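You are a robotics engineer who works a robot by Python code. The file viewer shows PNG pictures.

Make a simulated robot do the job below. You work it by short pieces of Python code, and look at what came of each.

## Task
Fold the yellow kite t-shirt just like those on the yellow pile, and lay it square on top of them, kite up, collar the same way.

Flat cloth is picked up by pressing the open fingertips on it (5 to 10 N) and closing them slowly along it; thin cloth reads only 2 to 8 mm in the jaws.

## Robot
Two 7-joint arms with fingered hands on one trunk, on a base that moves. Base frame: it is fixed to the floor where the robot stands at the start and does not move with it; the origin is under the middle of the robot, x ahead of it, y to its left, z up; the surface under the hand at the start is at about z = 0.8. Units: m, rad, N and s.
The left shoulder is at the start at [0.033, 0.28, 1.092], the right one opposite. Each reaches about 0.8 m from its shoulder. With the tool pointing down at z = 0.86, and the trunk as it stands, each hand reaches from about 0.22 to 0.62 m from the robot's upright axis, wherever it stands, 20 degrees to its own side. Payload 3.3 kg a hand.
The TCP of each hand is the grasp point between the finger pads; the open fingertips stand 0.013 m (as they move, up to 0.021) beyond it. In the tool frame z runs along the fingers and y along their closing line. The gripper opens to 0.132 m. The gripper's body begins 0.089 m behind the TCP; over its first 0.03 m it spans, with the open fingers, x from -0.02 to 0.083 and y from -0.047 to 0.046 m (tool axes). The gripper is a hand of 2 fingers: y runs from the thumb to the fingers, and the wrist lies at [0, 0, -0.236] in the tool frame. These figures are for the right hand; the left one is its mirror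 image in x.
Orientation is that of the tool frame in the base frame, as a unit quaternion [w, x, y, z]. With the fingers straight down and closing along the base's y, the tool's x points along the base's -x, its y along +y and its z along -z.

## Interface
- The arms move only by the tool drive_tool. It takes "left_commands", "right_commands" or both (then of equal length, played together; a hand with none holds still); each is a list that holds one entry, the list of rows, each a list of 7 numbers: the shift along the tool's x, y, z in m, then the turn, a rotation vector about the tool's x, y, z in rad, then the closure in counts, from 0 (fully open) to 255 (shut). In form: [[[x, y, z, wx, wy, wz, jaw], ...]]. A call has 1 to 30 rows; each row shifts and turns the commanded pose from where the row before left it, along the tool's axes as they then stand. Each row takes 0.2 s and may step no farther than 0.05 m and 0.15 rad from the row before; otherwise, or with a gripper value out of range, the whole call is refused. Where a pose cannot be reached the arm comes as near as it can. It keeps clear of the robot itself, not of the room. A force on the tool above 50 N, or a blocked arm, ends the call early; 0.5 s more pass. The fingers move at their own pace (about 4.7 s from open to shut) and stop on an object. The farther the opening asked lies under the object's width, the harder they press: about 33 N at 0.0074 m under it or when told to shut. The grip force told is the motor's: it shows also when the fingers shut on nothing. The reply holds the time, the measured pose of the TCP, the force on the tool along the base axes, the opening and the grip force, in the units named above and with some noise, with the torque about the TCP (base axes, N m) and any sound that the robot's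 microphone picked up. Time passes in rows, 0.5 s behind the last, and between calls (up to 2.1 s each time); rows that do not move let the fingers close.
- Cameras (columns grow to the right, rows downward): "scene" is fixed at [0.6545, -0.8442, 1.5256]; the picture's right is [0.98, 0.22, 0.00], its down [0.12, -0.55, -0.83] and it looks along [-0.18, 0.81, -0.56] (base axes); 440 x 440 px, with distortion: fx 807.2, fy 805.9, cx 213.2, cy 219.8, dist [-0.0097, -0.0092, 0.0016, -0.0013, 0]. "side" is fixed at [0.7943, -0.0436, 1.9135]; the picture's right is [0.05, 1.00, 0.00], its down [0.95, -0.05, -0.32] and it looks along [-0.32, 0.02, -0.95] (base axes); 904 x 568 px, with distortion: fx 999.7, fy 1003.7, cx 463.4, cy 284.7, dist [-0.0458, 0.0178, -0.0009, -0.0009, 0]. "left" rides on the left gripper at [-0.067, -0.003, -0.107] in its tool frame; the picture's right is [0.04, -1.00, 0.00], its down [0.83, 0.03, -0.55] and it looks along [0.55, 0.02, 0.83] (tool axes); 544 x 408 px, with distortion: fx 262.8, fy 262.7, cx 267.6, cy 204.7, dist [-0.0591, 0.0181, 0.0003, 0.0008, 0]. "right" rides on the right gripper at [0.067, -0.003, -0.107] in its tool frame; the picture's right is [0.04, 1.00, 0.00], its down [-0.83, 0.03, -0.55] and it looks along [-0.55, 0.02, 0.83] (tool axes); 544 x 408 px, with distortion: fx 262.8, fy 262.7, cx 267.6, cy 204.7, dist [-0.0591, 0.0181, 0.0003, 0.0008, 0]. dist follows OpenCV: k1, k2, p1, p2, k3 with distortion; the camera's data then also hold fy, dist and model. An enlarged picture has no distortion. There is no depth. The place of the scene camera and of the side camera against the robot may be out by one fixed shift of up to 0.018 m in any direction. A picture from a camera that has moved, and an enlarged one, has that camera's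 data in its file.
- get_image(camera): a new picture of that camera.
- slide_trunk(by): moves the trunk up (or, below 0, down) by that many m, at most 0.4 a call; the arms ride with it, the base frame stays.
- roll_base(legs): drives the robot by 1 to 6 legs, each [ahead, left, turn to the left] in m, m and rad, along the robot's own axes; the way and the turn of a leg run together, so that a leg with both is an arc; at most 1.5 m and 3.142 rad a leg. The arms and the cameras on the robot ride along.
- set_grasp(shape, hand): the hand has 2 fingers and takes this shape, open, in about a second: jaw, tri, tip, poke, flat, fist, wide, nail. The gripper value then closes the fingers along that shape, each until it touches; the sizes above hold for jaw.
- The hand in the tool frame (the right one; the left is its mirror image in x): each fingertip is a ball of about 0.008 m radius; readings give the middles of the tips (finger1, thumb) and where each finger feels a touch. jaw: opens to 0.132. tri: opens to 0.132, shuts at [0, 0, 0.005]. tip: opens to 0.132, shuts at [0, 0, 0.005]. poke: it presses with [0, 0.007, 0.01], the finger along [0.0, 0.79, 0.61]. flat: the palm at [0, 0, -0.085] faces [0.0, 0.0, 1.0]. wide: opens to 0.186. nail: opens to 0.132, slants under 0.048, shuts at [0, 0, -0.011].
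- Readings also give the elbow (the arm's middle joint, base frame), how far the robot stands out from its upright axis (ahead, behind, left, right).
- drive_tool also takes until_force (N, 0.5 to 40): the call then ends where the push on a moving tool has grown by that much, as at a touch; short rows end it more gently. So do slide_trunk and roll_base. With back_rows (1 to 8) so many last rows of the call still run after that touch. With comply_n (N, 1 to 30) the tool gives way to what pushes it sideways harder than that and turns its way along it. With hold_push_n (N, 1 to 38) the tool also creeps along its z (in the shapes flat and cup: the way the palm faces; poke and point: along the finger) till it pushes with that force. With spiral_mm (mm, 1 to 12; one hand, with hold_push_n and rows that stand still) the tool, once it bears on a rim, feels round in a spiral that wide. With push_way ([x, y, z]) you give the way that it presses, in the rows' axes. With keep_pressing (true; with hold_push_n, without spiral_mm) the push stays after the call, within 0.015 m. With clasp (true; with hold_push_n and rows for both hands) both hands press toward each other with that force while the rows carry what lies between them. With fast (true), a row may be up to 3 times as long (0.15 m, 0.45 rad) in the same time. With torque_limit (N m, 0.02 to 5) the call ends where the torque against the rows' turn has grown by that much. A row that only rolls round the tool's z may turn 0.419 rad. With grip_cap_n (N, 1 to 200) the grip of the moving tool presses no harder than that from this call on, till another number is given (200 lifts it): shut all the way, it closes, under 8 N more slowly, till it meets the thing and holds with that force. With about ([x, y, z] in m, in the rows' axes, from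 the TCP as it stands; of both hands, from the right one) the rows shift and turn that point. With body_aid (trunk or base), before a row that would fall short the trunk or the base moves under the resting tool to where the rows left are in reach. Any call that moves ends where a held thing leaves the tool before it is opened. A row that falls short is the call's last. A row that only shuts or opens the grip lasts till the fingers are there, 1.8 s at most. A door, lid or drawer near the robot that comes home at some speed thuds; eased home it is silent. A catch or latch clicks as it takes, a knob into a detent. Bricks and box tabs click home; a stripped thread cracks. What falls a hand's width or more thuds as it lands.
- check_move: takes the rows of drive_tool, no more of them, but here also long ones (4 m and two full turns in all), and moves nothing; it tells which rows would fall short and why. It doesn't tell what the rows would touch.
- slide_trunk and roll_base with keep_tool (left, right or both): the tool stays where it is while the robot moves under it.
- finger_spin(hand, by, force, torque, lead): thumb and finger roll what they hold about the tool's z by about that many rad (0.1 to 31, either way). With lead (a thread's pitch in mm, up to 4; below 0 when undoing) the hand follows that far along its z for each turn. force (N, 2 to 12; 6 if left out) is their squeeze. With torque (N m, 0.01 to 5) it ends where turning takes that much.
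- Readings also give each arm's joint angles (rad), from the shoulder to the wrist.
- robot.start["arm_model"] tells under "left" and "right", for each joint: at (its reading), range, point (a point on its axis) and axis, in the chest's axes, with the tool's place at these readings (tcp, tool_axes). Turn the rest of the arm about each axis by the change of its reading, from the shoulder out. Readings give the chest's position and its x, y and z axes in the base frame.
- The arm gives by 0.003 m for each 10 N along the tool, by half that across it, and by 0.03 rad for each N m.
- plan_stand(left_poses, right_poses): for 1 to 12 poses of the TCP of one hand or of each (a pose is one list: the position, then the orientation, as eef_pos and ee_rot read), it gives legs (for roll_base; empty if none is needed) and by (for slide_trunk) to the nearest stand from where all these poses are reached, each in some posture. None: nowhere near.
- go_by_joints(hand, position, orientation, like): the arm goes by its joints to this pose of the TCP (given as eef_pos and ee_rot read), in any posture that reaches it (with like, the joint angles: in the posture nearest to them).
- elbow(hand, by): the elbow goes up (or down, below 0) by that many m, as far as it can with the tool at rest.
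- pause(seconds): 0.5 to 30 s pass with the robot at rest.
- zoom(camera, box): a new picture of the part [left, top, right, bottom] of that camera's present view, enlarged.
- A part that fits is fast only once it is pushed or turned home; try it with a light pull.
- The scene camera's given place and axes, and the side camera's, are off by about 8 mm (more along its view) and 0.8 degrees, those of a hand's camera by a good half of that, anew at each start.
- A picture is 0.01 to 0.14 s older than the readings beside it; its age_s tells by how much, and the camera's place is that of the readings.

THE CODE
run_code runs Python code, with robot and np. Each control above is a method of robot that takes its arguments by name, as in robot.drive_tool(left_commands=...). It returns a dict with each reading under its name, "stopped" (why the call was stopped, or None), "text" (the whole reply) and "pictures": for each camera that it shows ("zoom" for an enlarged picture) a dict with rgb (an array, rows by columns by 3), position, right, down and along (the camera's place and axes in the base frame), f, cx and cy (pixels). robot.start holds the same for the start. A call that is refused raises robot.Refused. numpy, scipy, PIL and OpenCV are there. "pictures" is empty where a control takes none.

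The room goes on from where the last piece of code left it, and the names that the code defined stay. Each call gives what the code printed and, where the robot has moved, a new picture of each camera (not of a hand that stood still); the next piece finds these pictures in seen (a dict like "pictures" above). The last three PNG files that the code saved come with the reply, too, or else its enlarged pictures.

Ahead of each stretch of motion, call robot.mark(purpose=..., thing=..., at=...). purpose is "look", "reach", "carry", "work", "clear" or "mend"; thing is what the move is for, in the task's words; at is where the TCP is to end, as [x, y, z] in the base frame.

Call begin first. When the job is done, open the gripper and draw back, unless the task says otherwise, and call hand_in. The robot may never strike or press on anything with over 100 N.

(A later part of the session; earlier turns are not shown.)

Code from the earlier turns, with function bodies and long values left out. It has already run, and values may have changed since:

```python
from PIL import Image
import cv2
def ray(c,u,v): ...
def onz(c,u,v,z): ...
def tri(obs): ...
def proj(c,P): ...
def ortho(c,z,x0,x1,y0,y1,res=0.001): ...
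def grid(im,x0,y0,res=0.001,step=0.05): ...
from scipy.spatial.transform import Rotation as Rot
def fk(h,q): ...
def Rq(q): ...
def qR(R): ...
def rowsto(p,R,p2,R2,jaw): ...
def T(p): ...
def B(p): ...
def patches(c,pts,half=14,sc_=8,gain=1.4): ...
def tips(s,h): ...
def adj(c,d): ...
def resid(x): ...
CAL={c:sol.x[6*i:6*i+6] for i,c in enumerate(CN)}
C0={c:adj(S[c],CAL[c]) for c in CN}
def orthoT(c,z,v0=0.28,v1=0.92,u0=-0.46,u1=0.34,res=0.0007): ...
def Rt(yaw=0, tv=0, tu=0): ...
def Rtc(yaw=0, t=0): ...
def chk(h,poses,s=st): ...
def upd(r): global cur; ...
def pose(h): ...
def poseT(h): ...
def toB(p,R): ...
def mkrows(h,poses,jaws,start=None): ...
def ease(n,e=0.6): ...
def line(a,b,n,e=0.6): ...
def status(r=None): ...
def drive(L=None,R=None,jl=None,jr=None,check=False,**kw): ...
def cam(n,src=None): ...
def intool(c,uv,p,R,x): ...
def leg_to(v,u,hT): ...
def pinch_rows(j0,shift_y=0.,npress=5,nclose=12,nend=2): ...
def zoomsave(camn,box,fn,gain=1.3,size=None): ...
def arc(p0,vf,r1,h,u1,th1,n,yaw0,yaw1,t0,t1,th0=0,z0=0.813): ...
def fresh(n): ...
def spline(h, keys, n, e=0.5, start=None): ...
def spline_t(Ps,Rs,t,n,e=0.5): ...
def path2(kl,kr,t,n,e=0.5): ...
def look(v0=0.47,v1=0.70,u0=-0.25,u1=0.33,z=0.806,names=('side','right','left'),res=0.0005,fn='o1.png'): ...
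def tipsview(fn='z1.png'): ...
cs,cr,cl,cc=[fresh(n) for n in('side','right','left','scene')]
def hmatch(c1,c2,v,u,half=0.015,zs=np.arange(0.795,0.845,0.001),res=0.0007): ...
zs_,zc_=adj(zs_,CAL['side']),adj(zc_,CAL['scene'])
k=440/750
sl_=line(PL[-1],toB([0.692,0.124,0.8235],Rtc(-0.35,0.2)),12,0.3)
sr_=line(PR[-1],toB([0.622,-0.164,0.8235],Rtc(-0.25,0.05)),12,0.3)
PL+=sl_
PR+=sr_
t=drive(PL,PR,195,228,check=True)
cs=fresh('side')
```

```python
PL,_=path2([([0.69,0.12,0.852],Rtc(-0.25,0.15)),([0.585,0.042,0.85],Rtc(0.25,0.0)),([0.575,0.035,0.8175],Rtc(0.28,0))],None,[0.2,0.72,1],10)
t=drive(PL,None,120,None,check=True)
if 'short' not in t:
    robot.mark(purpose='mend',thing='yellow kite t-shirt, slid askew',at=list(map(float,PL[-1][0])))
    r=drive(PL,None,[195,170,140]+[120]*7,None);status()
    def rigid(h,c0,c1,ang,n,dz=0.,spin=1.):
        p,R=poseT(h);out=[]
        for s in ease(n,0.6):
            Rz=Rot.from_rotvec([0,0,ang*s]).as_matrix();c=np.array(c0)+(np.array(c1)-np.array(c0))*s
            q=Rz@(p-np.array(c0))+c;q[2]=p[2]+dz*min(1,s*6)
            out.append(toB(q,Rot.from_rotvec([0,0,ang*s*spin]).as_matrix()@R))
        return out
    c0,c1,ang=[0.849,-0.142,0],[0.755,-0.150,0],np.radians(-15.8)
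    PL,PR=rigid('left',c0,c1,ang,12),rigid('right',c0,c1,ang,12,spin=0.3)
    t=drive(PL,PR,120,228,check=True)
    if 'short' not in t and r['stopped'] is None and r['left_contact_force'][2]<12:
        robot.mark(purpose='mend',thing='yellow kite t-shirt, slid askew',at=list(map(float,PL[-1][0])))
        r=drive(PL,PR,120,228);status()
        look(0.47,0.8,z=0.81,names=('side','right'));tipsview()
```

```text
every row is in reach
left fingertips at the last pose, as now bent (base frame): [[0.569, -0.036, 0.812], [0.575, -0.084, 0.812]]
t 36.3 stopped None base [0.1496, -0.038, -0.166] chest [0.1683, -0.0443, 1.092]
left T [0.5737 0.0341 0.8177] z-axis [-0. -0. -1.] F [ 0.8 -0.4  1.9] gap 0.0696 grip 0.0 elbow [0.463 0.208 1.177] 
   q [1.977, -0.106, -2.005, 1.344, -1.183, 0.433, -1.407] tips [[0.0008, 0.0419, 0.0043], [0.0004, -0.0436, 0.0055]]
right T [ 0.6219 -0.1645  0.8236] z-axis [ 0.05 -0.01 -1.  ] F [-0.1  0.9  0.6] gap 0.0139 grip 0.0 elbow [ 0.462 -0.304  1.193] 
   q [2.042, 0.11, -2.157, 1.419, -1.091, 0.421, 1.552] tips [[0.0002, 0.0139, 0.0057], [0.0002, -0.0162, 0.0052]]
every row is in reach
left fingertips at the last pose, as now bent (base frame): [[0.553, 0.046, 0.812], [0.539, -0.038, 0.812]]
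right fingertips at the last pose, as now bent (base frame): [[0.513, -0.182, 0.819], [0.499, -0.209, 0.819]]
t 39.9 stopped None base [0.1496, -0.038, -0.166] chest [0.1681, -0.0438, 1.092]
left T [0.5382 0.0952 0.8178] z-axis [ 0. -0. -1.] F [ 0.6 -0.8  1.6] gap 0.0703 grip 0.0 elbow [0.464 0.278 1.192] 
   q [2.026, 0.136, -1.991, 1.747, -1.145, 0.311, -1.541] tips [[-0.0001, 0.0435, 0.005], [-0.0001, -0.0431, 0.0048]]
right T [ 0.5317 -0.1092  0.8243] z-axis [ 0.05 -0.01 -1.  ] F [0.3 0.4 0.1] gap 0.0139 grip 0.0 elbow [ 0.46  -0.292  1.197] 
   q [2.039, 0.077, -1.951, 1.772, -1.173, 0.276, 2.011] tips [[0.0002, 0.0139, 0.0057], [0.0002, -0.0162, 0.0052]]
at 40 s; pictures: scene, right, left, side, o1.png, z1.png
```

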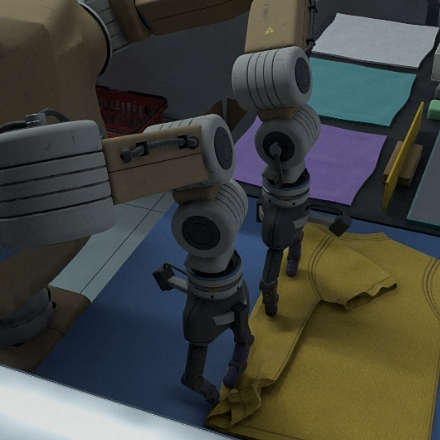

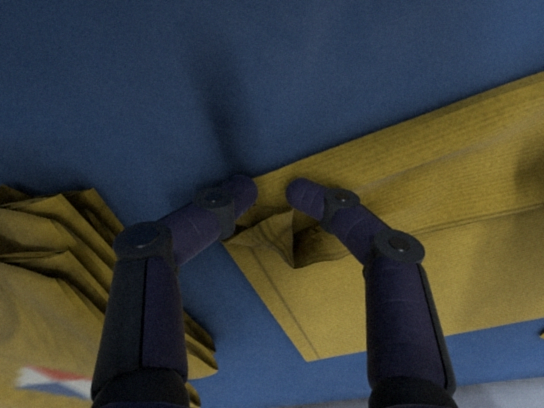

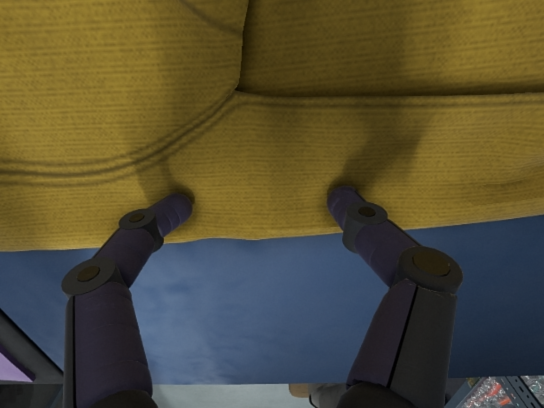

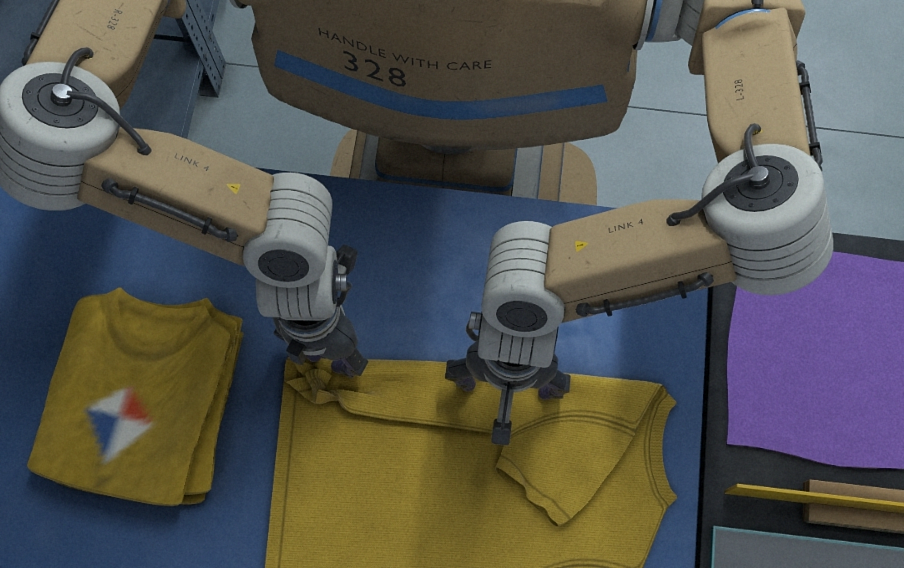

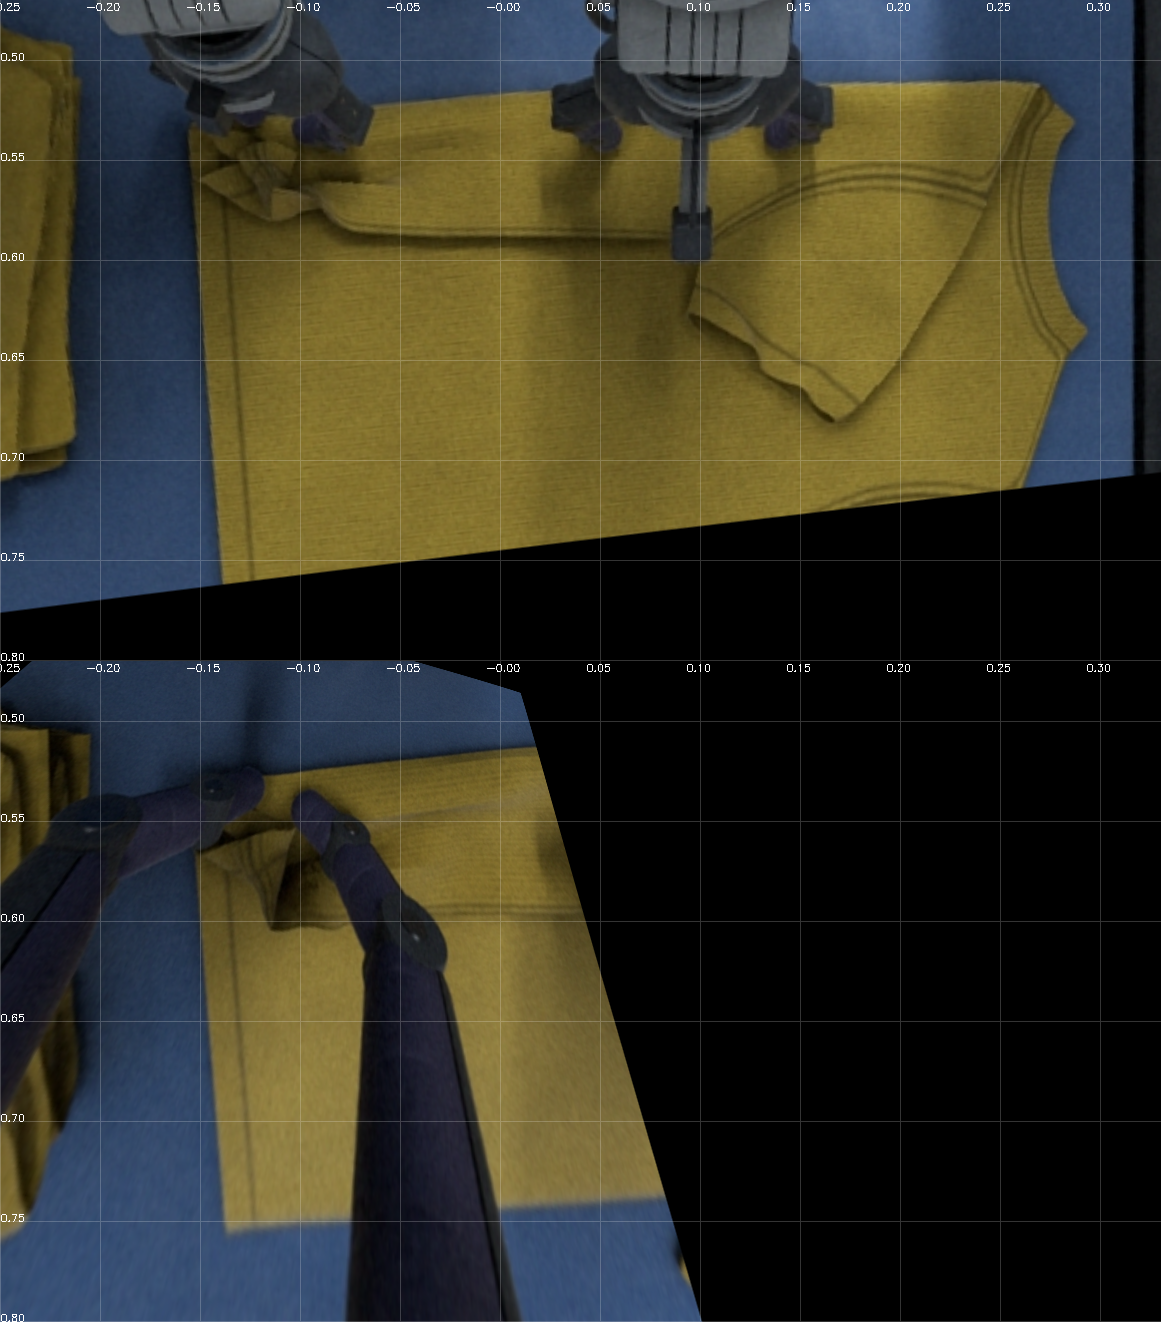

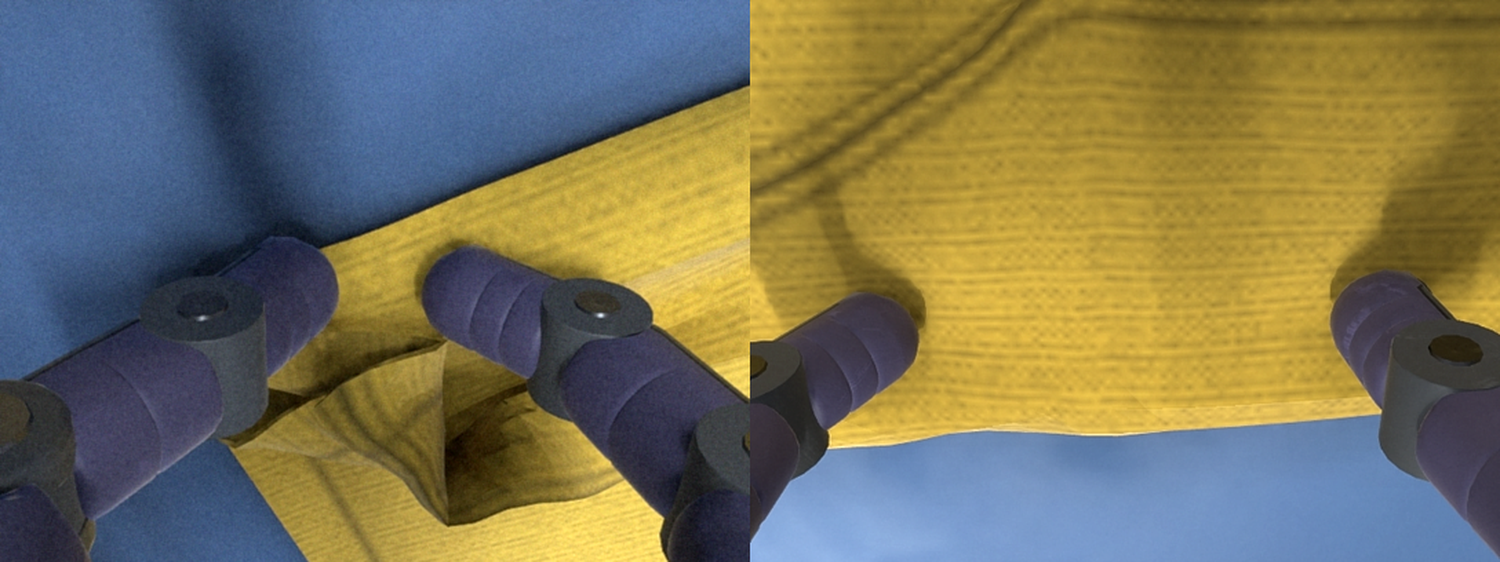

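```python
Rr=Rtc(-0.3,0.05)
_,PR=path2(None,[([0.533,-0.107,0.832],Rr),([0.556,-0.110,0.831],Rr),([0.58,-0.118,0.827],Rr),([0.618,-0.134,0.826],Rr)],[0.14,0.38,0.62,1],14,0.3)
t=drive(None,PR,None,236,check=True)
if 'short' not in t:
    robot.mark(purpose='mend',thing='bunched hem corner of the yellow kite t-shirt',at=list(map(float,PR[-1][0])))
    r=drive(None,PR,None,[228,228]+[238]*12);status()
    look(0.47,0.7,z=0.81,names=('side','right'));zoomsave('right',[130,60,410,270],'z1.png',1.6,(1088,816))
```

```text
every row is in reach
right fingertips at the last pose, as now bent (base frame): [[0.594, -0.221, 0.821], [0.58, -0.247, 0.821]]
t 43.2 stopped None base [0.1496, -0.038, -0.166] chest [0.1684, -0.0438, 1.0919]
left T [0.5382 0.0953 0.8177] z-axis [ 0.  0. -1.] F [0.4 0.1 1.4] gap 0.07 grip 0.0 elbow [0.464 0.278 1.192] 
   q [2.026, 0.136, -1.99, 1.749, -1.147, 0.311, -1.539] tips [[-0.0001, 0.0435, 0.005], [-0.0001, -0.0431, 0.0048]]
right T [ 0.6184 -0.1336  0.8255] z-axis [ 0.05 -0.01 -1.  ] F [ 0.   0.6 -0.1] gap 0.0079 grip 0.0 elbow [ 0.463 -0.281  1.188] 
   q [2.023, 0.028, -2.115, 1.351, -1.129, 0.438, 1.625] tips [[-0.0004, 0.0124, 0.0046], [0.0002, -0.0121, 0.0044]]
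at 43 s; pictures: scene, right, side, o1.png, z1.png
```

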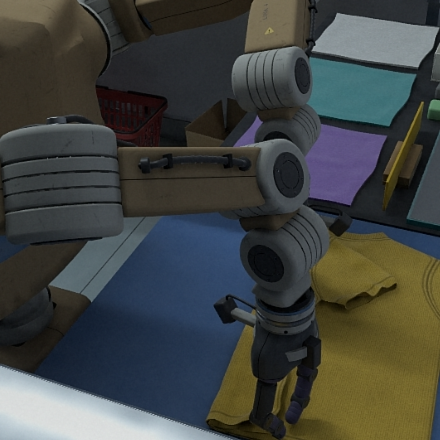

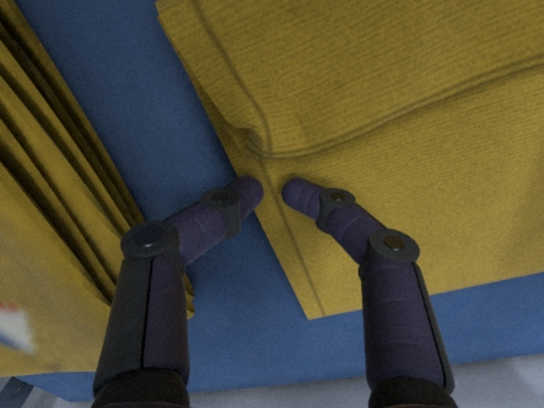

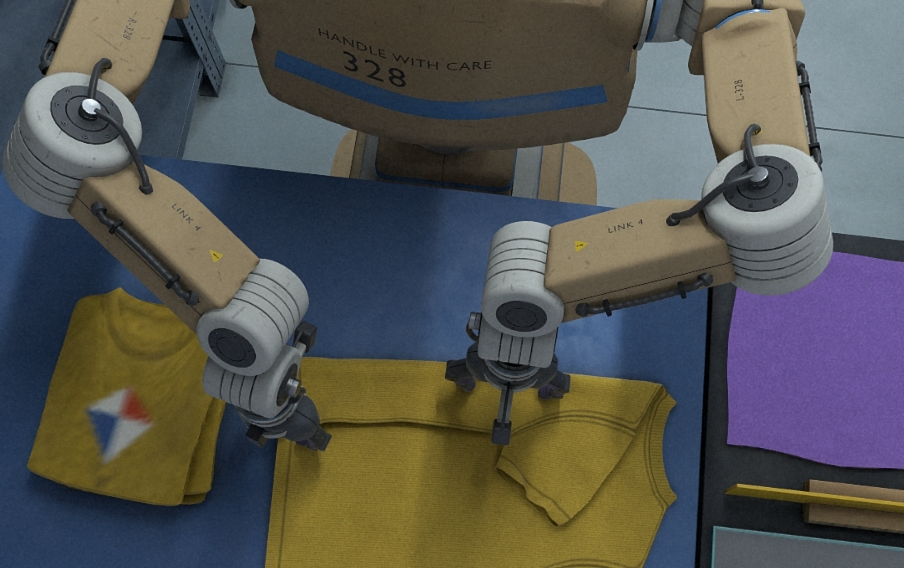

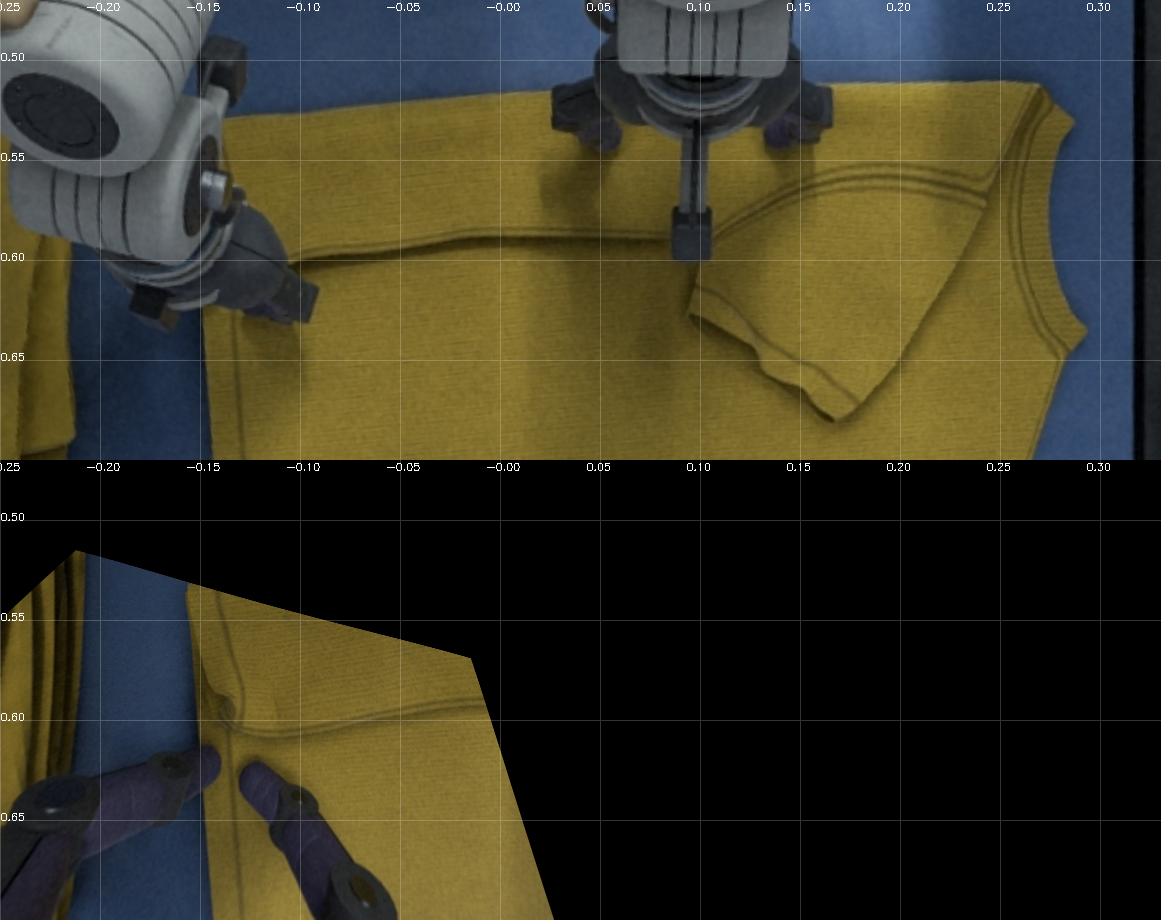

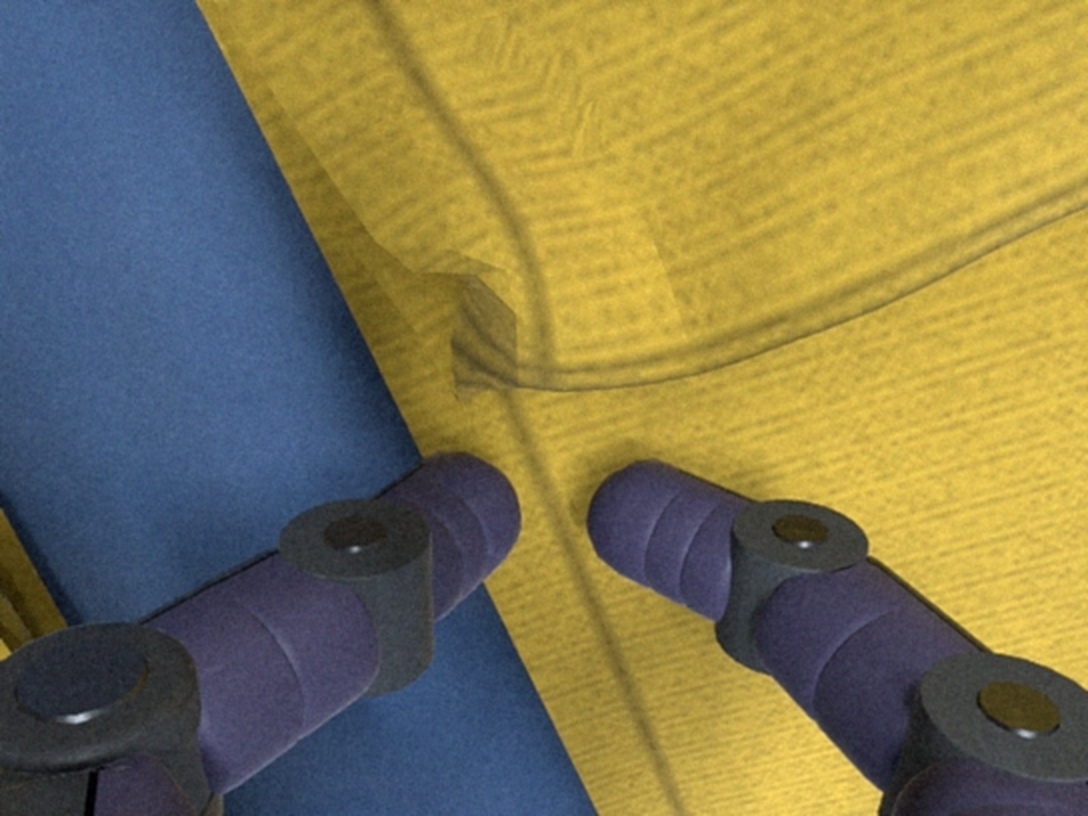

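```python
PL,PR=path2([([0.545,0.098,0.85],Rtc(0,0.02)),([0.70,0.14,0.872],Rtc(-0.3,0.3)),([0.805,0.165,0.852],Rtc(-0.5,0.56))],
            [([0.63,-0.13,0.845],Rtc(-0.25,0.07)),([0.70,-0.118,0.858],Rtc(-0.05,0.22)),([0.745,-0.112,0.85],Rtc(0.05,0.35))],[0.16,0.6,1],13)
t=drive(PL,PR,208,208,check=True)
if 'short' not in t:
    robot.mark(purpose='reach',thing='far sleeve and hem corner of the yellow kite t-shirt',at=list(map(float,PL[-1][0])))
    r=drive(PL,PR,[120,120]+[208]*11,208);status()
    look(0.62,0.9,z=0.802,names=('right','left'))
```

```text
every row is in reach
left fingertips at the last pose, as now bent (base frame): [[0.85, 0.063, 0.846], [0.797, -0.005, 0.847]]
right fingertips at the last pose, as now bent (base frame): [[0.719, -0.22, 0.846], [0.716, -0.245, 0.846]]
t 46.9 stopped None base [0.1496, -0.038, -0.166] chest [0.1693, -0.0433, 1.0921]
left T [0.8047 0.1643 0.8505] z-axis [ 0.46 -0.25 -0.85] F [ 0.1 -0.4 -0.3] gap 0.0244 grip 0.0 elbow [0.469 0.318 1.157] 
   q [1.923, 0.264, -2.234, 1.051, -0.625, 0.291, -2.608] tips [[-0.0003, 0.0204, 0.0045], [0.0004, -0.0199, 0.0048]]
right T [ 0.7443 -0.1118  0.8506] z-axis [ 0.34  0.01 -0.94] F [-0.2  0.5 -0.2] gap 0.0234 grip 0.1 elbow [ 0.465 -0.235  1.165] 
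   q [1.95, -0.134, -2.189, 0.881, -1.035, 0.347, 1.072] tips [[0.0005, 0.0201, 0.0044], [0.0002, -0.0209, 0.0043]]
at 47 s; pictures: scene, right, left, side, o1.png
```

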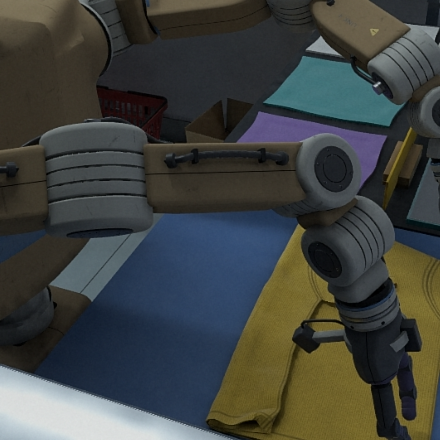

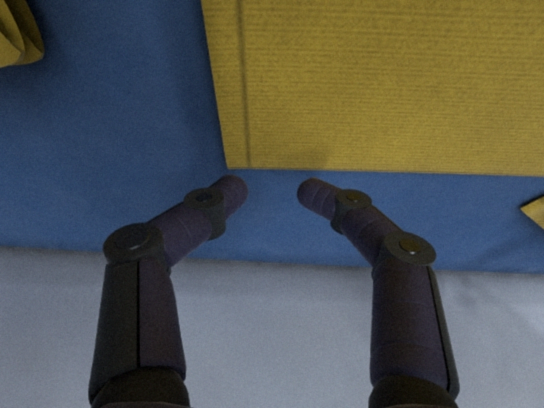

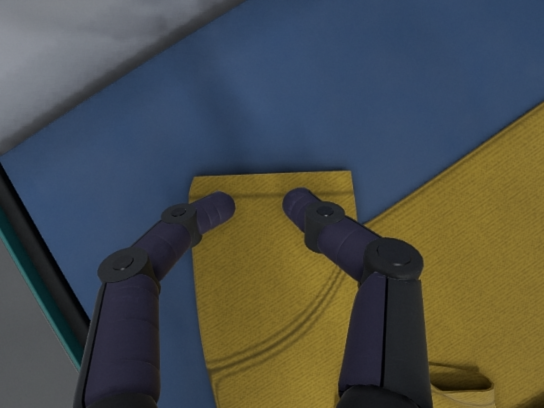

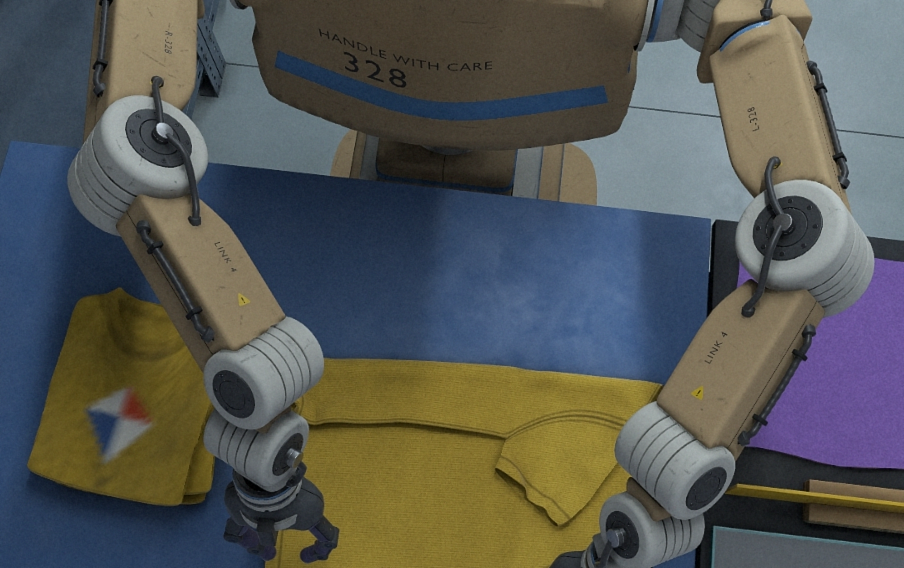

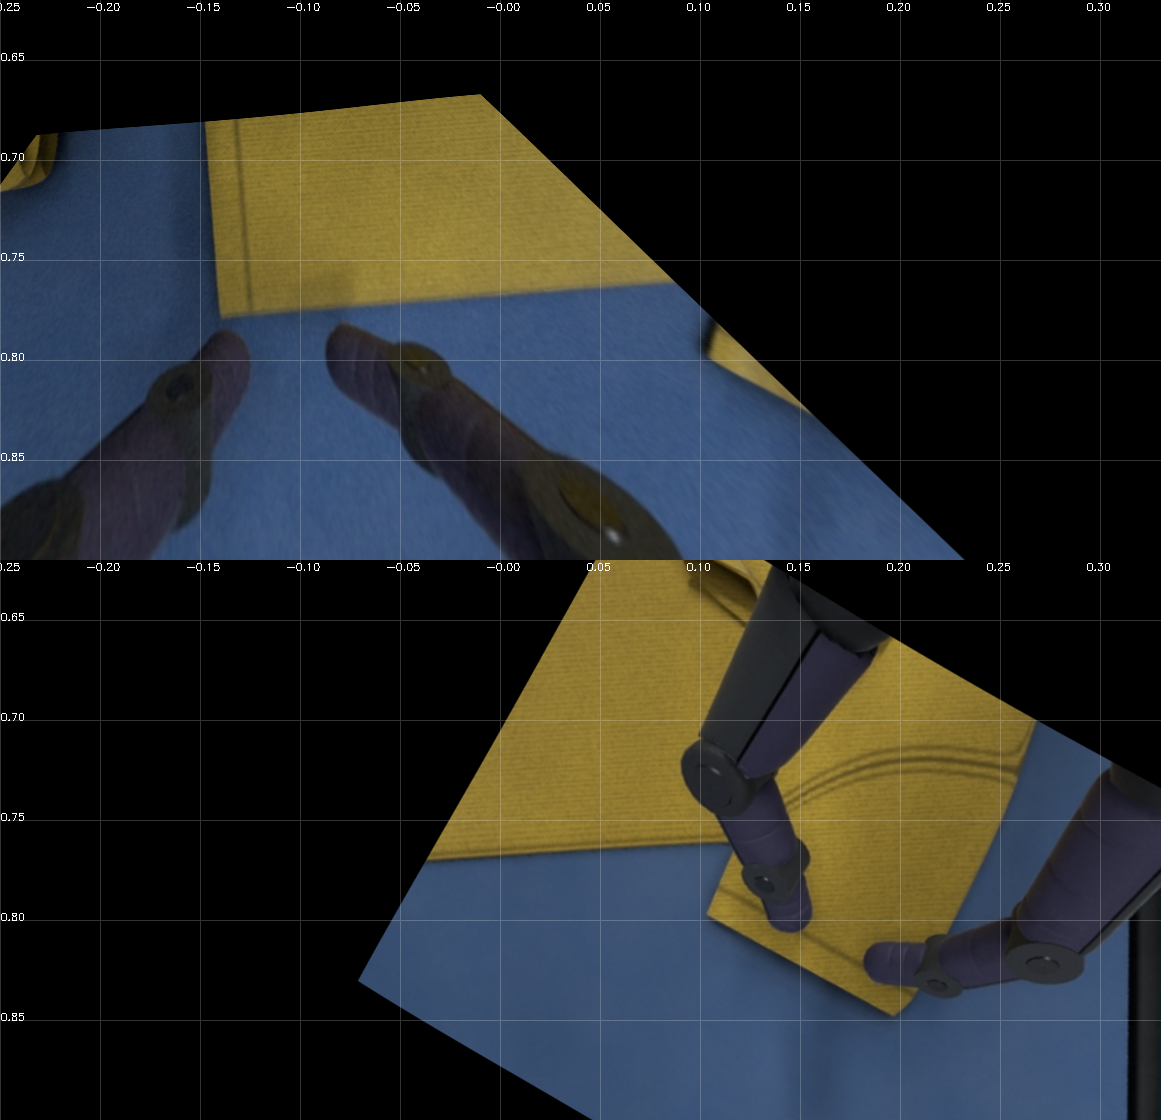

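```python
PL=line(pose('left'),toB([0.820,0.1755,0.820],Rtc(-0.497,0.62)),4);PR=line(pose('right'),toB([0.7645,-0.1125,0.820],Rtc(0.07,0.44)),4)
t=drive(PL+[toB([0.820,0.1755,0.81],Rtc(-0.497,0.62))],PR+[toB([0.7645,-0.1125,0.81],Rtc(0.07,0.44))],208,208,check=True)
if 'short' not in t:
    robot.mark(purpose='reach',thing='far sleeve and hem corner of the yellow kite t-shirt',at=list(map(float,B([0.820,0.1755,0.812]))))
    r=drive(PL,PR,208,208);status()
    pw=Rtc(0,0.53).T@np.array([0,0,-1.])
    r=upd(robot.drive_tool(left_commands=[pinch_rows(208,0,4,9)],right_commands=[pinch_rows(208,0.008,4,9)],hold_push_n=7,push_way=list(map(float,pw))));status()
    look(0.48,0.88,z=0.803,names=('side','right','left'),res=0.0007);tipsview()
```

```text
every row is in reach
left fingertips at the last pose, as now bent (base frame): [[0.853, 0.053, 0.806], [0.828, 0.021, 0.806]]
right fingertips at the last pose, as now bent (base frame): [[0.74, -0.216, 0.805], [0.736, -0.257, 0.805]]
t 48.2 stopped None base [0.1496, -0.038, -0.166] chest [0.1695, -0.0432, 1.0921]
left T [0.8207 0.1752 0.82  ] z-axis [ 0.51 -0.28 -0.81] F [ 0.2 -0.1 -0.1] gap 0.0244 grip 0.0 elbow [0.473 0.327 1.129] 
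   q [1.827, 0.293, -2.241, 1.002, -0.506, 0.244, -2.66] tips [[-0.0003, 0.0204, 0.0045], [0.0004, -0.0199, 0.0048]]
right T [ 0.7642 -0.1127  0.8195] z-axis [ 0.43  0.03 -0.9 ] F [-0.3  0.8  0.6] gap 0.0234 grip 0.0 elbow [ 0.472 -0.245  1.144] 
   q [1.873, -0.098, -2.19, 0.927, -0.932, 0.178, 1.086] tips [[0.0005, 0.0201, 0.0044], [0.0002, -0.0209, 0.0043]]
t 52.9 stopped None base [0.1496, -0.038, -0.166] chest [0.1677, -0.0433, 1.0922]
left T [0.8217 0.1736 0.812 ] z-axis [ 0.51 -0.29 -0.81] F [-0.5 -0.4  6.7] gap 0.0112 grip 33.4 elbow [0.474 0.324 1.121] 
   q [1.799, 0.283, -2.244, 0.974, -0.485, 0.243, -2.665] tips [[-0.0002, 0.0067, 0.0021], [-0.001, -0.0087, 0.0013]]
right T [ 0.7625 -0.1053  0.8117] z-axis [ 0.43  0.03 -0.9 ] F [-0.9 -1.3  6.2] gap 0.0089 grip 32.7 elbow [ 0.471 -0.237  1.135] 
   q [1.845, -0.127, -2.194, 0.887, -0.93, 0.173, 1.086] tips [[-0.0004, 0.0028, 0.0012], [-0.0001, -0.0059, 0.0012]]
at 53 s; pictures: scene, right, left, side, o1.png, z1.png
```

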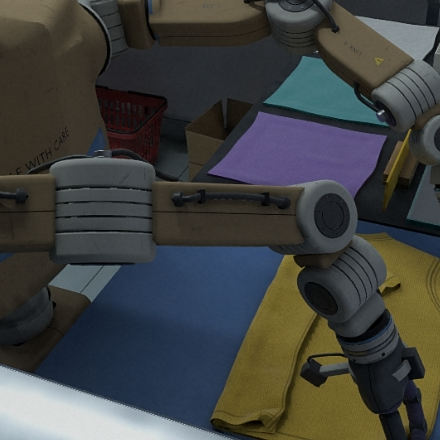

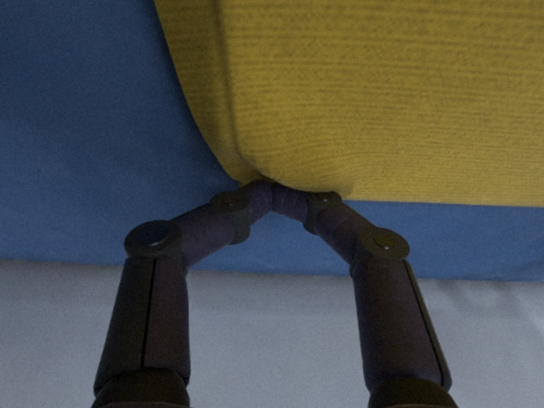

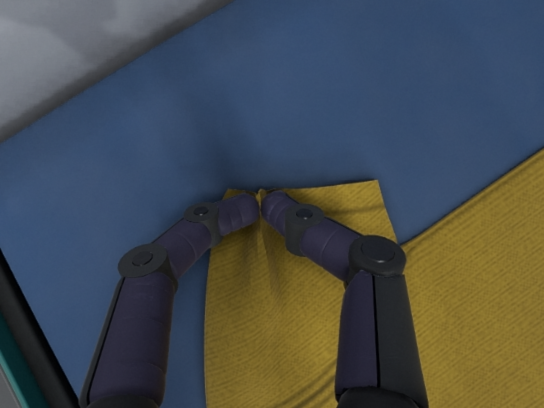

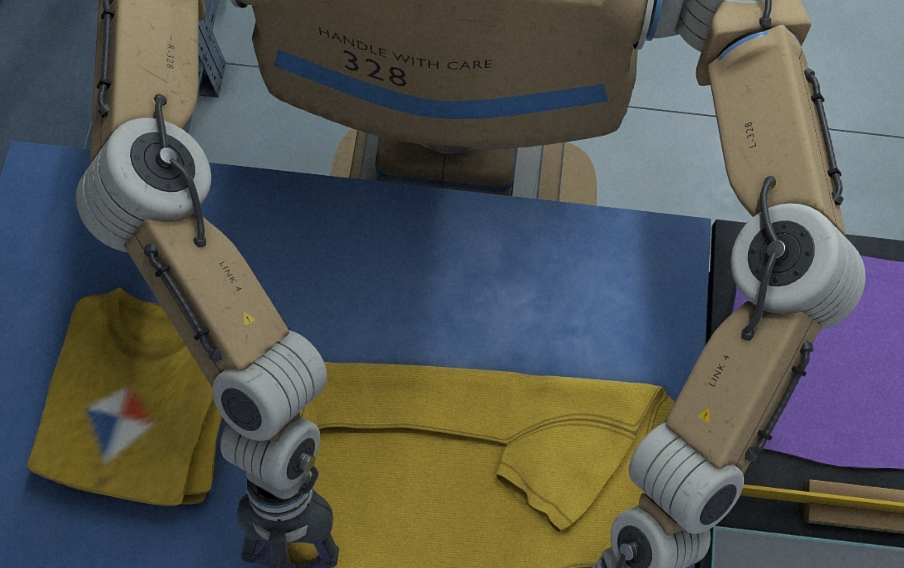

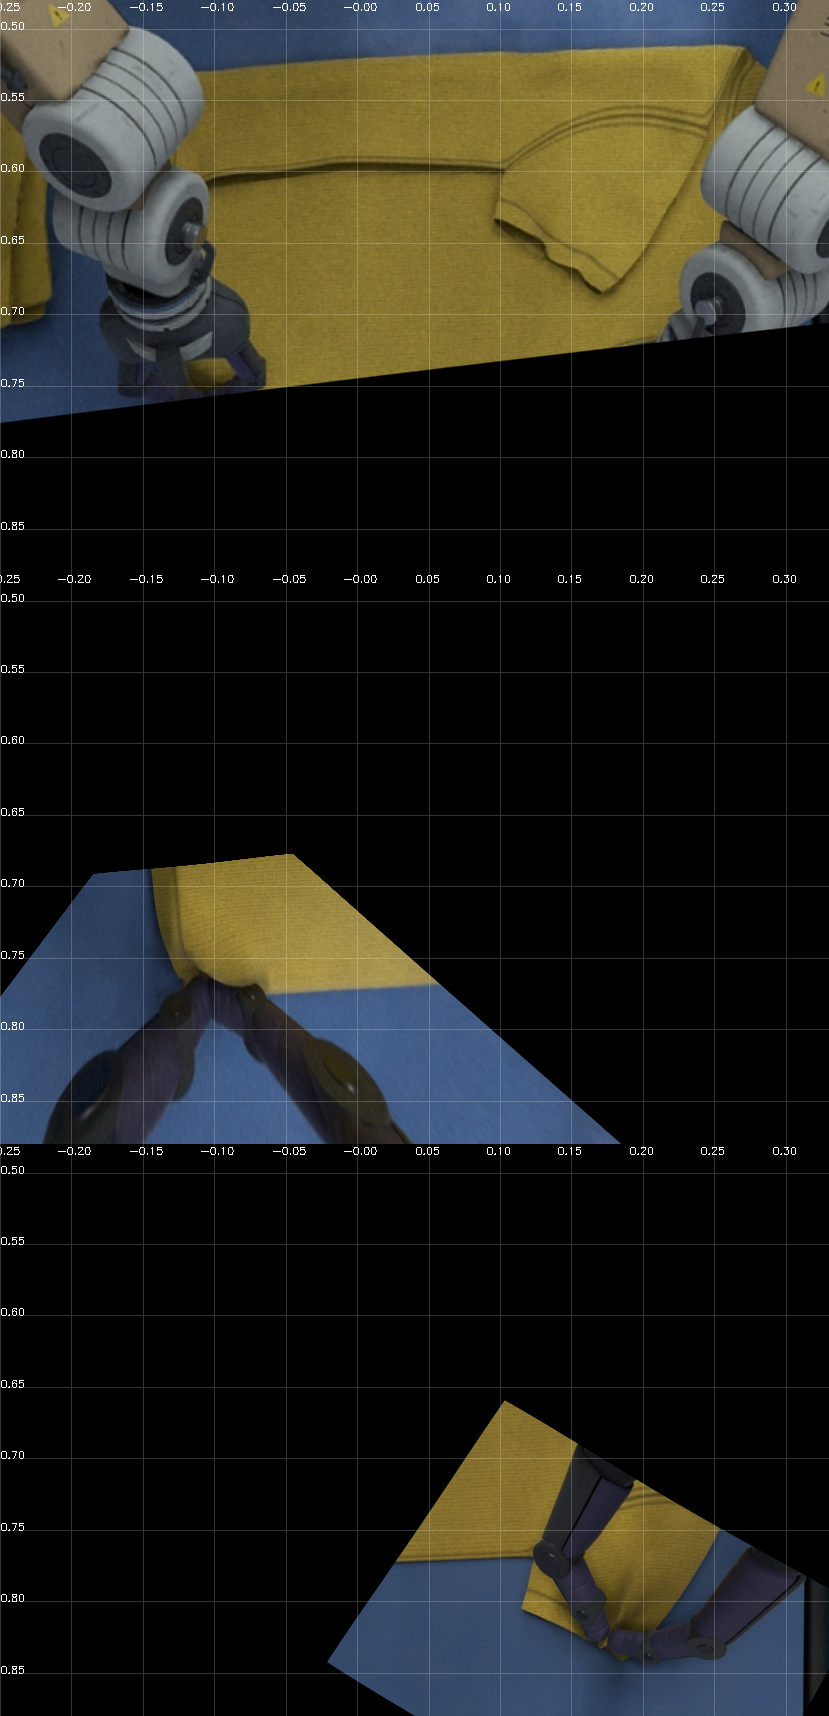

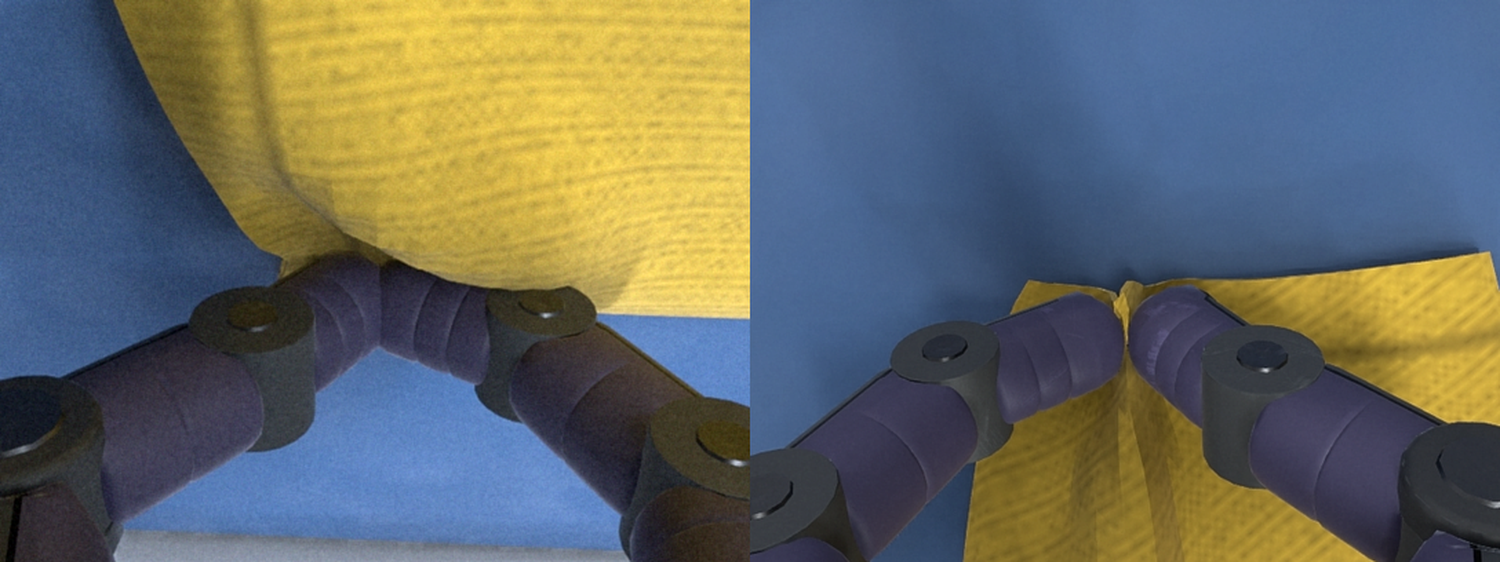

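```python
kl=[([0.806,0.174,0.865],Rtc(-0.48,0.78)),([0.766,0.172,0.905],Rtc(-0.42,0.98)),([0.710,0.170,0.920],Rtc(-0.35,1.15)),([0.669,0.169,0.910],Rtc(-0.3,1.15)),([0.632,0.168,0.887],Rtc(-0.25,1.1)),([0.604,0.167,0.858],Rtc(-0.22,1.02))]
kr=[([0.759,-0.106,0.832],Rtc(0.07,0.55)),([0.747,-0.107,0.851],Rtc(0.09,0.72)),([0.728,-0.108,0.859],Rtc(0.12,0.9)),([0.712,-0.110,0.857],Rtc(0.14,0.95)),([0.696,-0.112,0.850],Rtc(0.16,0.93)),([0.682,-0.114,0.840],Rtc(0.18,0.9))]
PL,PR=path2(kl,kr,[0.19,0.38,0.57,0.71,0.86,1],22)
t=drive(PL,PR,255,255,check=True)
if 'short' not in t:
    robot.mark(purpose='work',thing='far side of the yellow kite t-shirt',at=list(map(float,PL[-1][0])))
    r=drive(PL,PR,255,255);status()
    look(0.48,0.8,z=0.81,names=('side','scene','left'),res=0.0006);tipsview()
```

```text
every row is in reach
left fingertips at the last pose, as now bent (base frame): [[0.627, 0.073, 0.854], [0.621, 0.058, 0.853]]
right fingertips at the last pose, as now bent (base frame): [[0.655, -0.221, 0.836], [0.655, -0.23, 0.836]]
t 54.3 stopped stopped in row 5 (right hand): the held thing left the tool; the commanded pose is now the measured one base [0.1496, -0.038, -0.166] chest [0.169, -0.043, 1.0922]
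left T [0.8084 0.1748 0.8546] z-axis [ 0.61 -0.31 -0.73] F [ 0.  -0.1 -0.2] gap 0.0089 grip 14.7 elbow [0.457 0.369 1.149] 
   q [1.906, 0.447, -2.196, 1.302, -0.452, 0.021, -2.627] tips [[-0.0004, 0.007, 0.003], [-0.0001, -0.0104, 0.0033]]
right T [ 0.7594 -0.1048  0.827 ] z-axis [ 0.51  0.04 -0.86] F [-0.4  0.3  0.6] gap 0.0 grip 14.4 elbow [ 0.471 -0.261  1.153] 
   q [1.899, -0.04, -2.142, 1.122, -0.918, -0.012, 1.169] tips [[0.0004, 0.0056, 0.0062], [0.0003, -0.0087, 0.0051]]
at 55 s; pictures: scene, right, left, side, o1.png, z1.png
```

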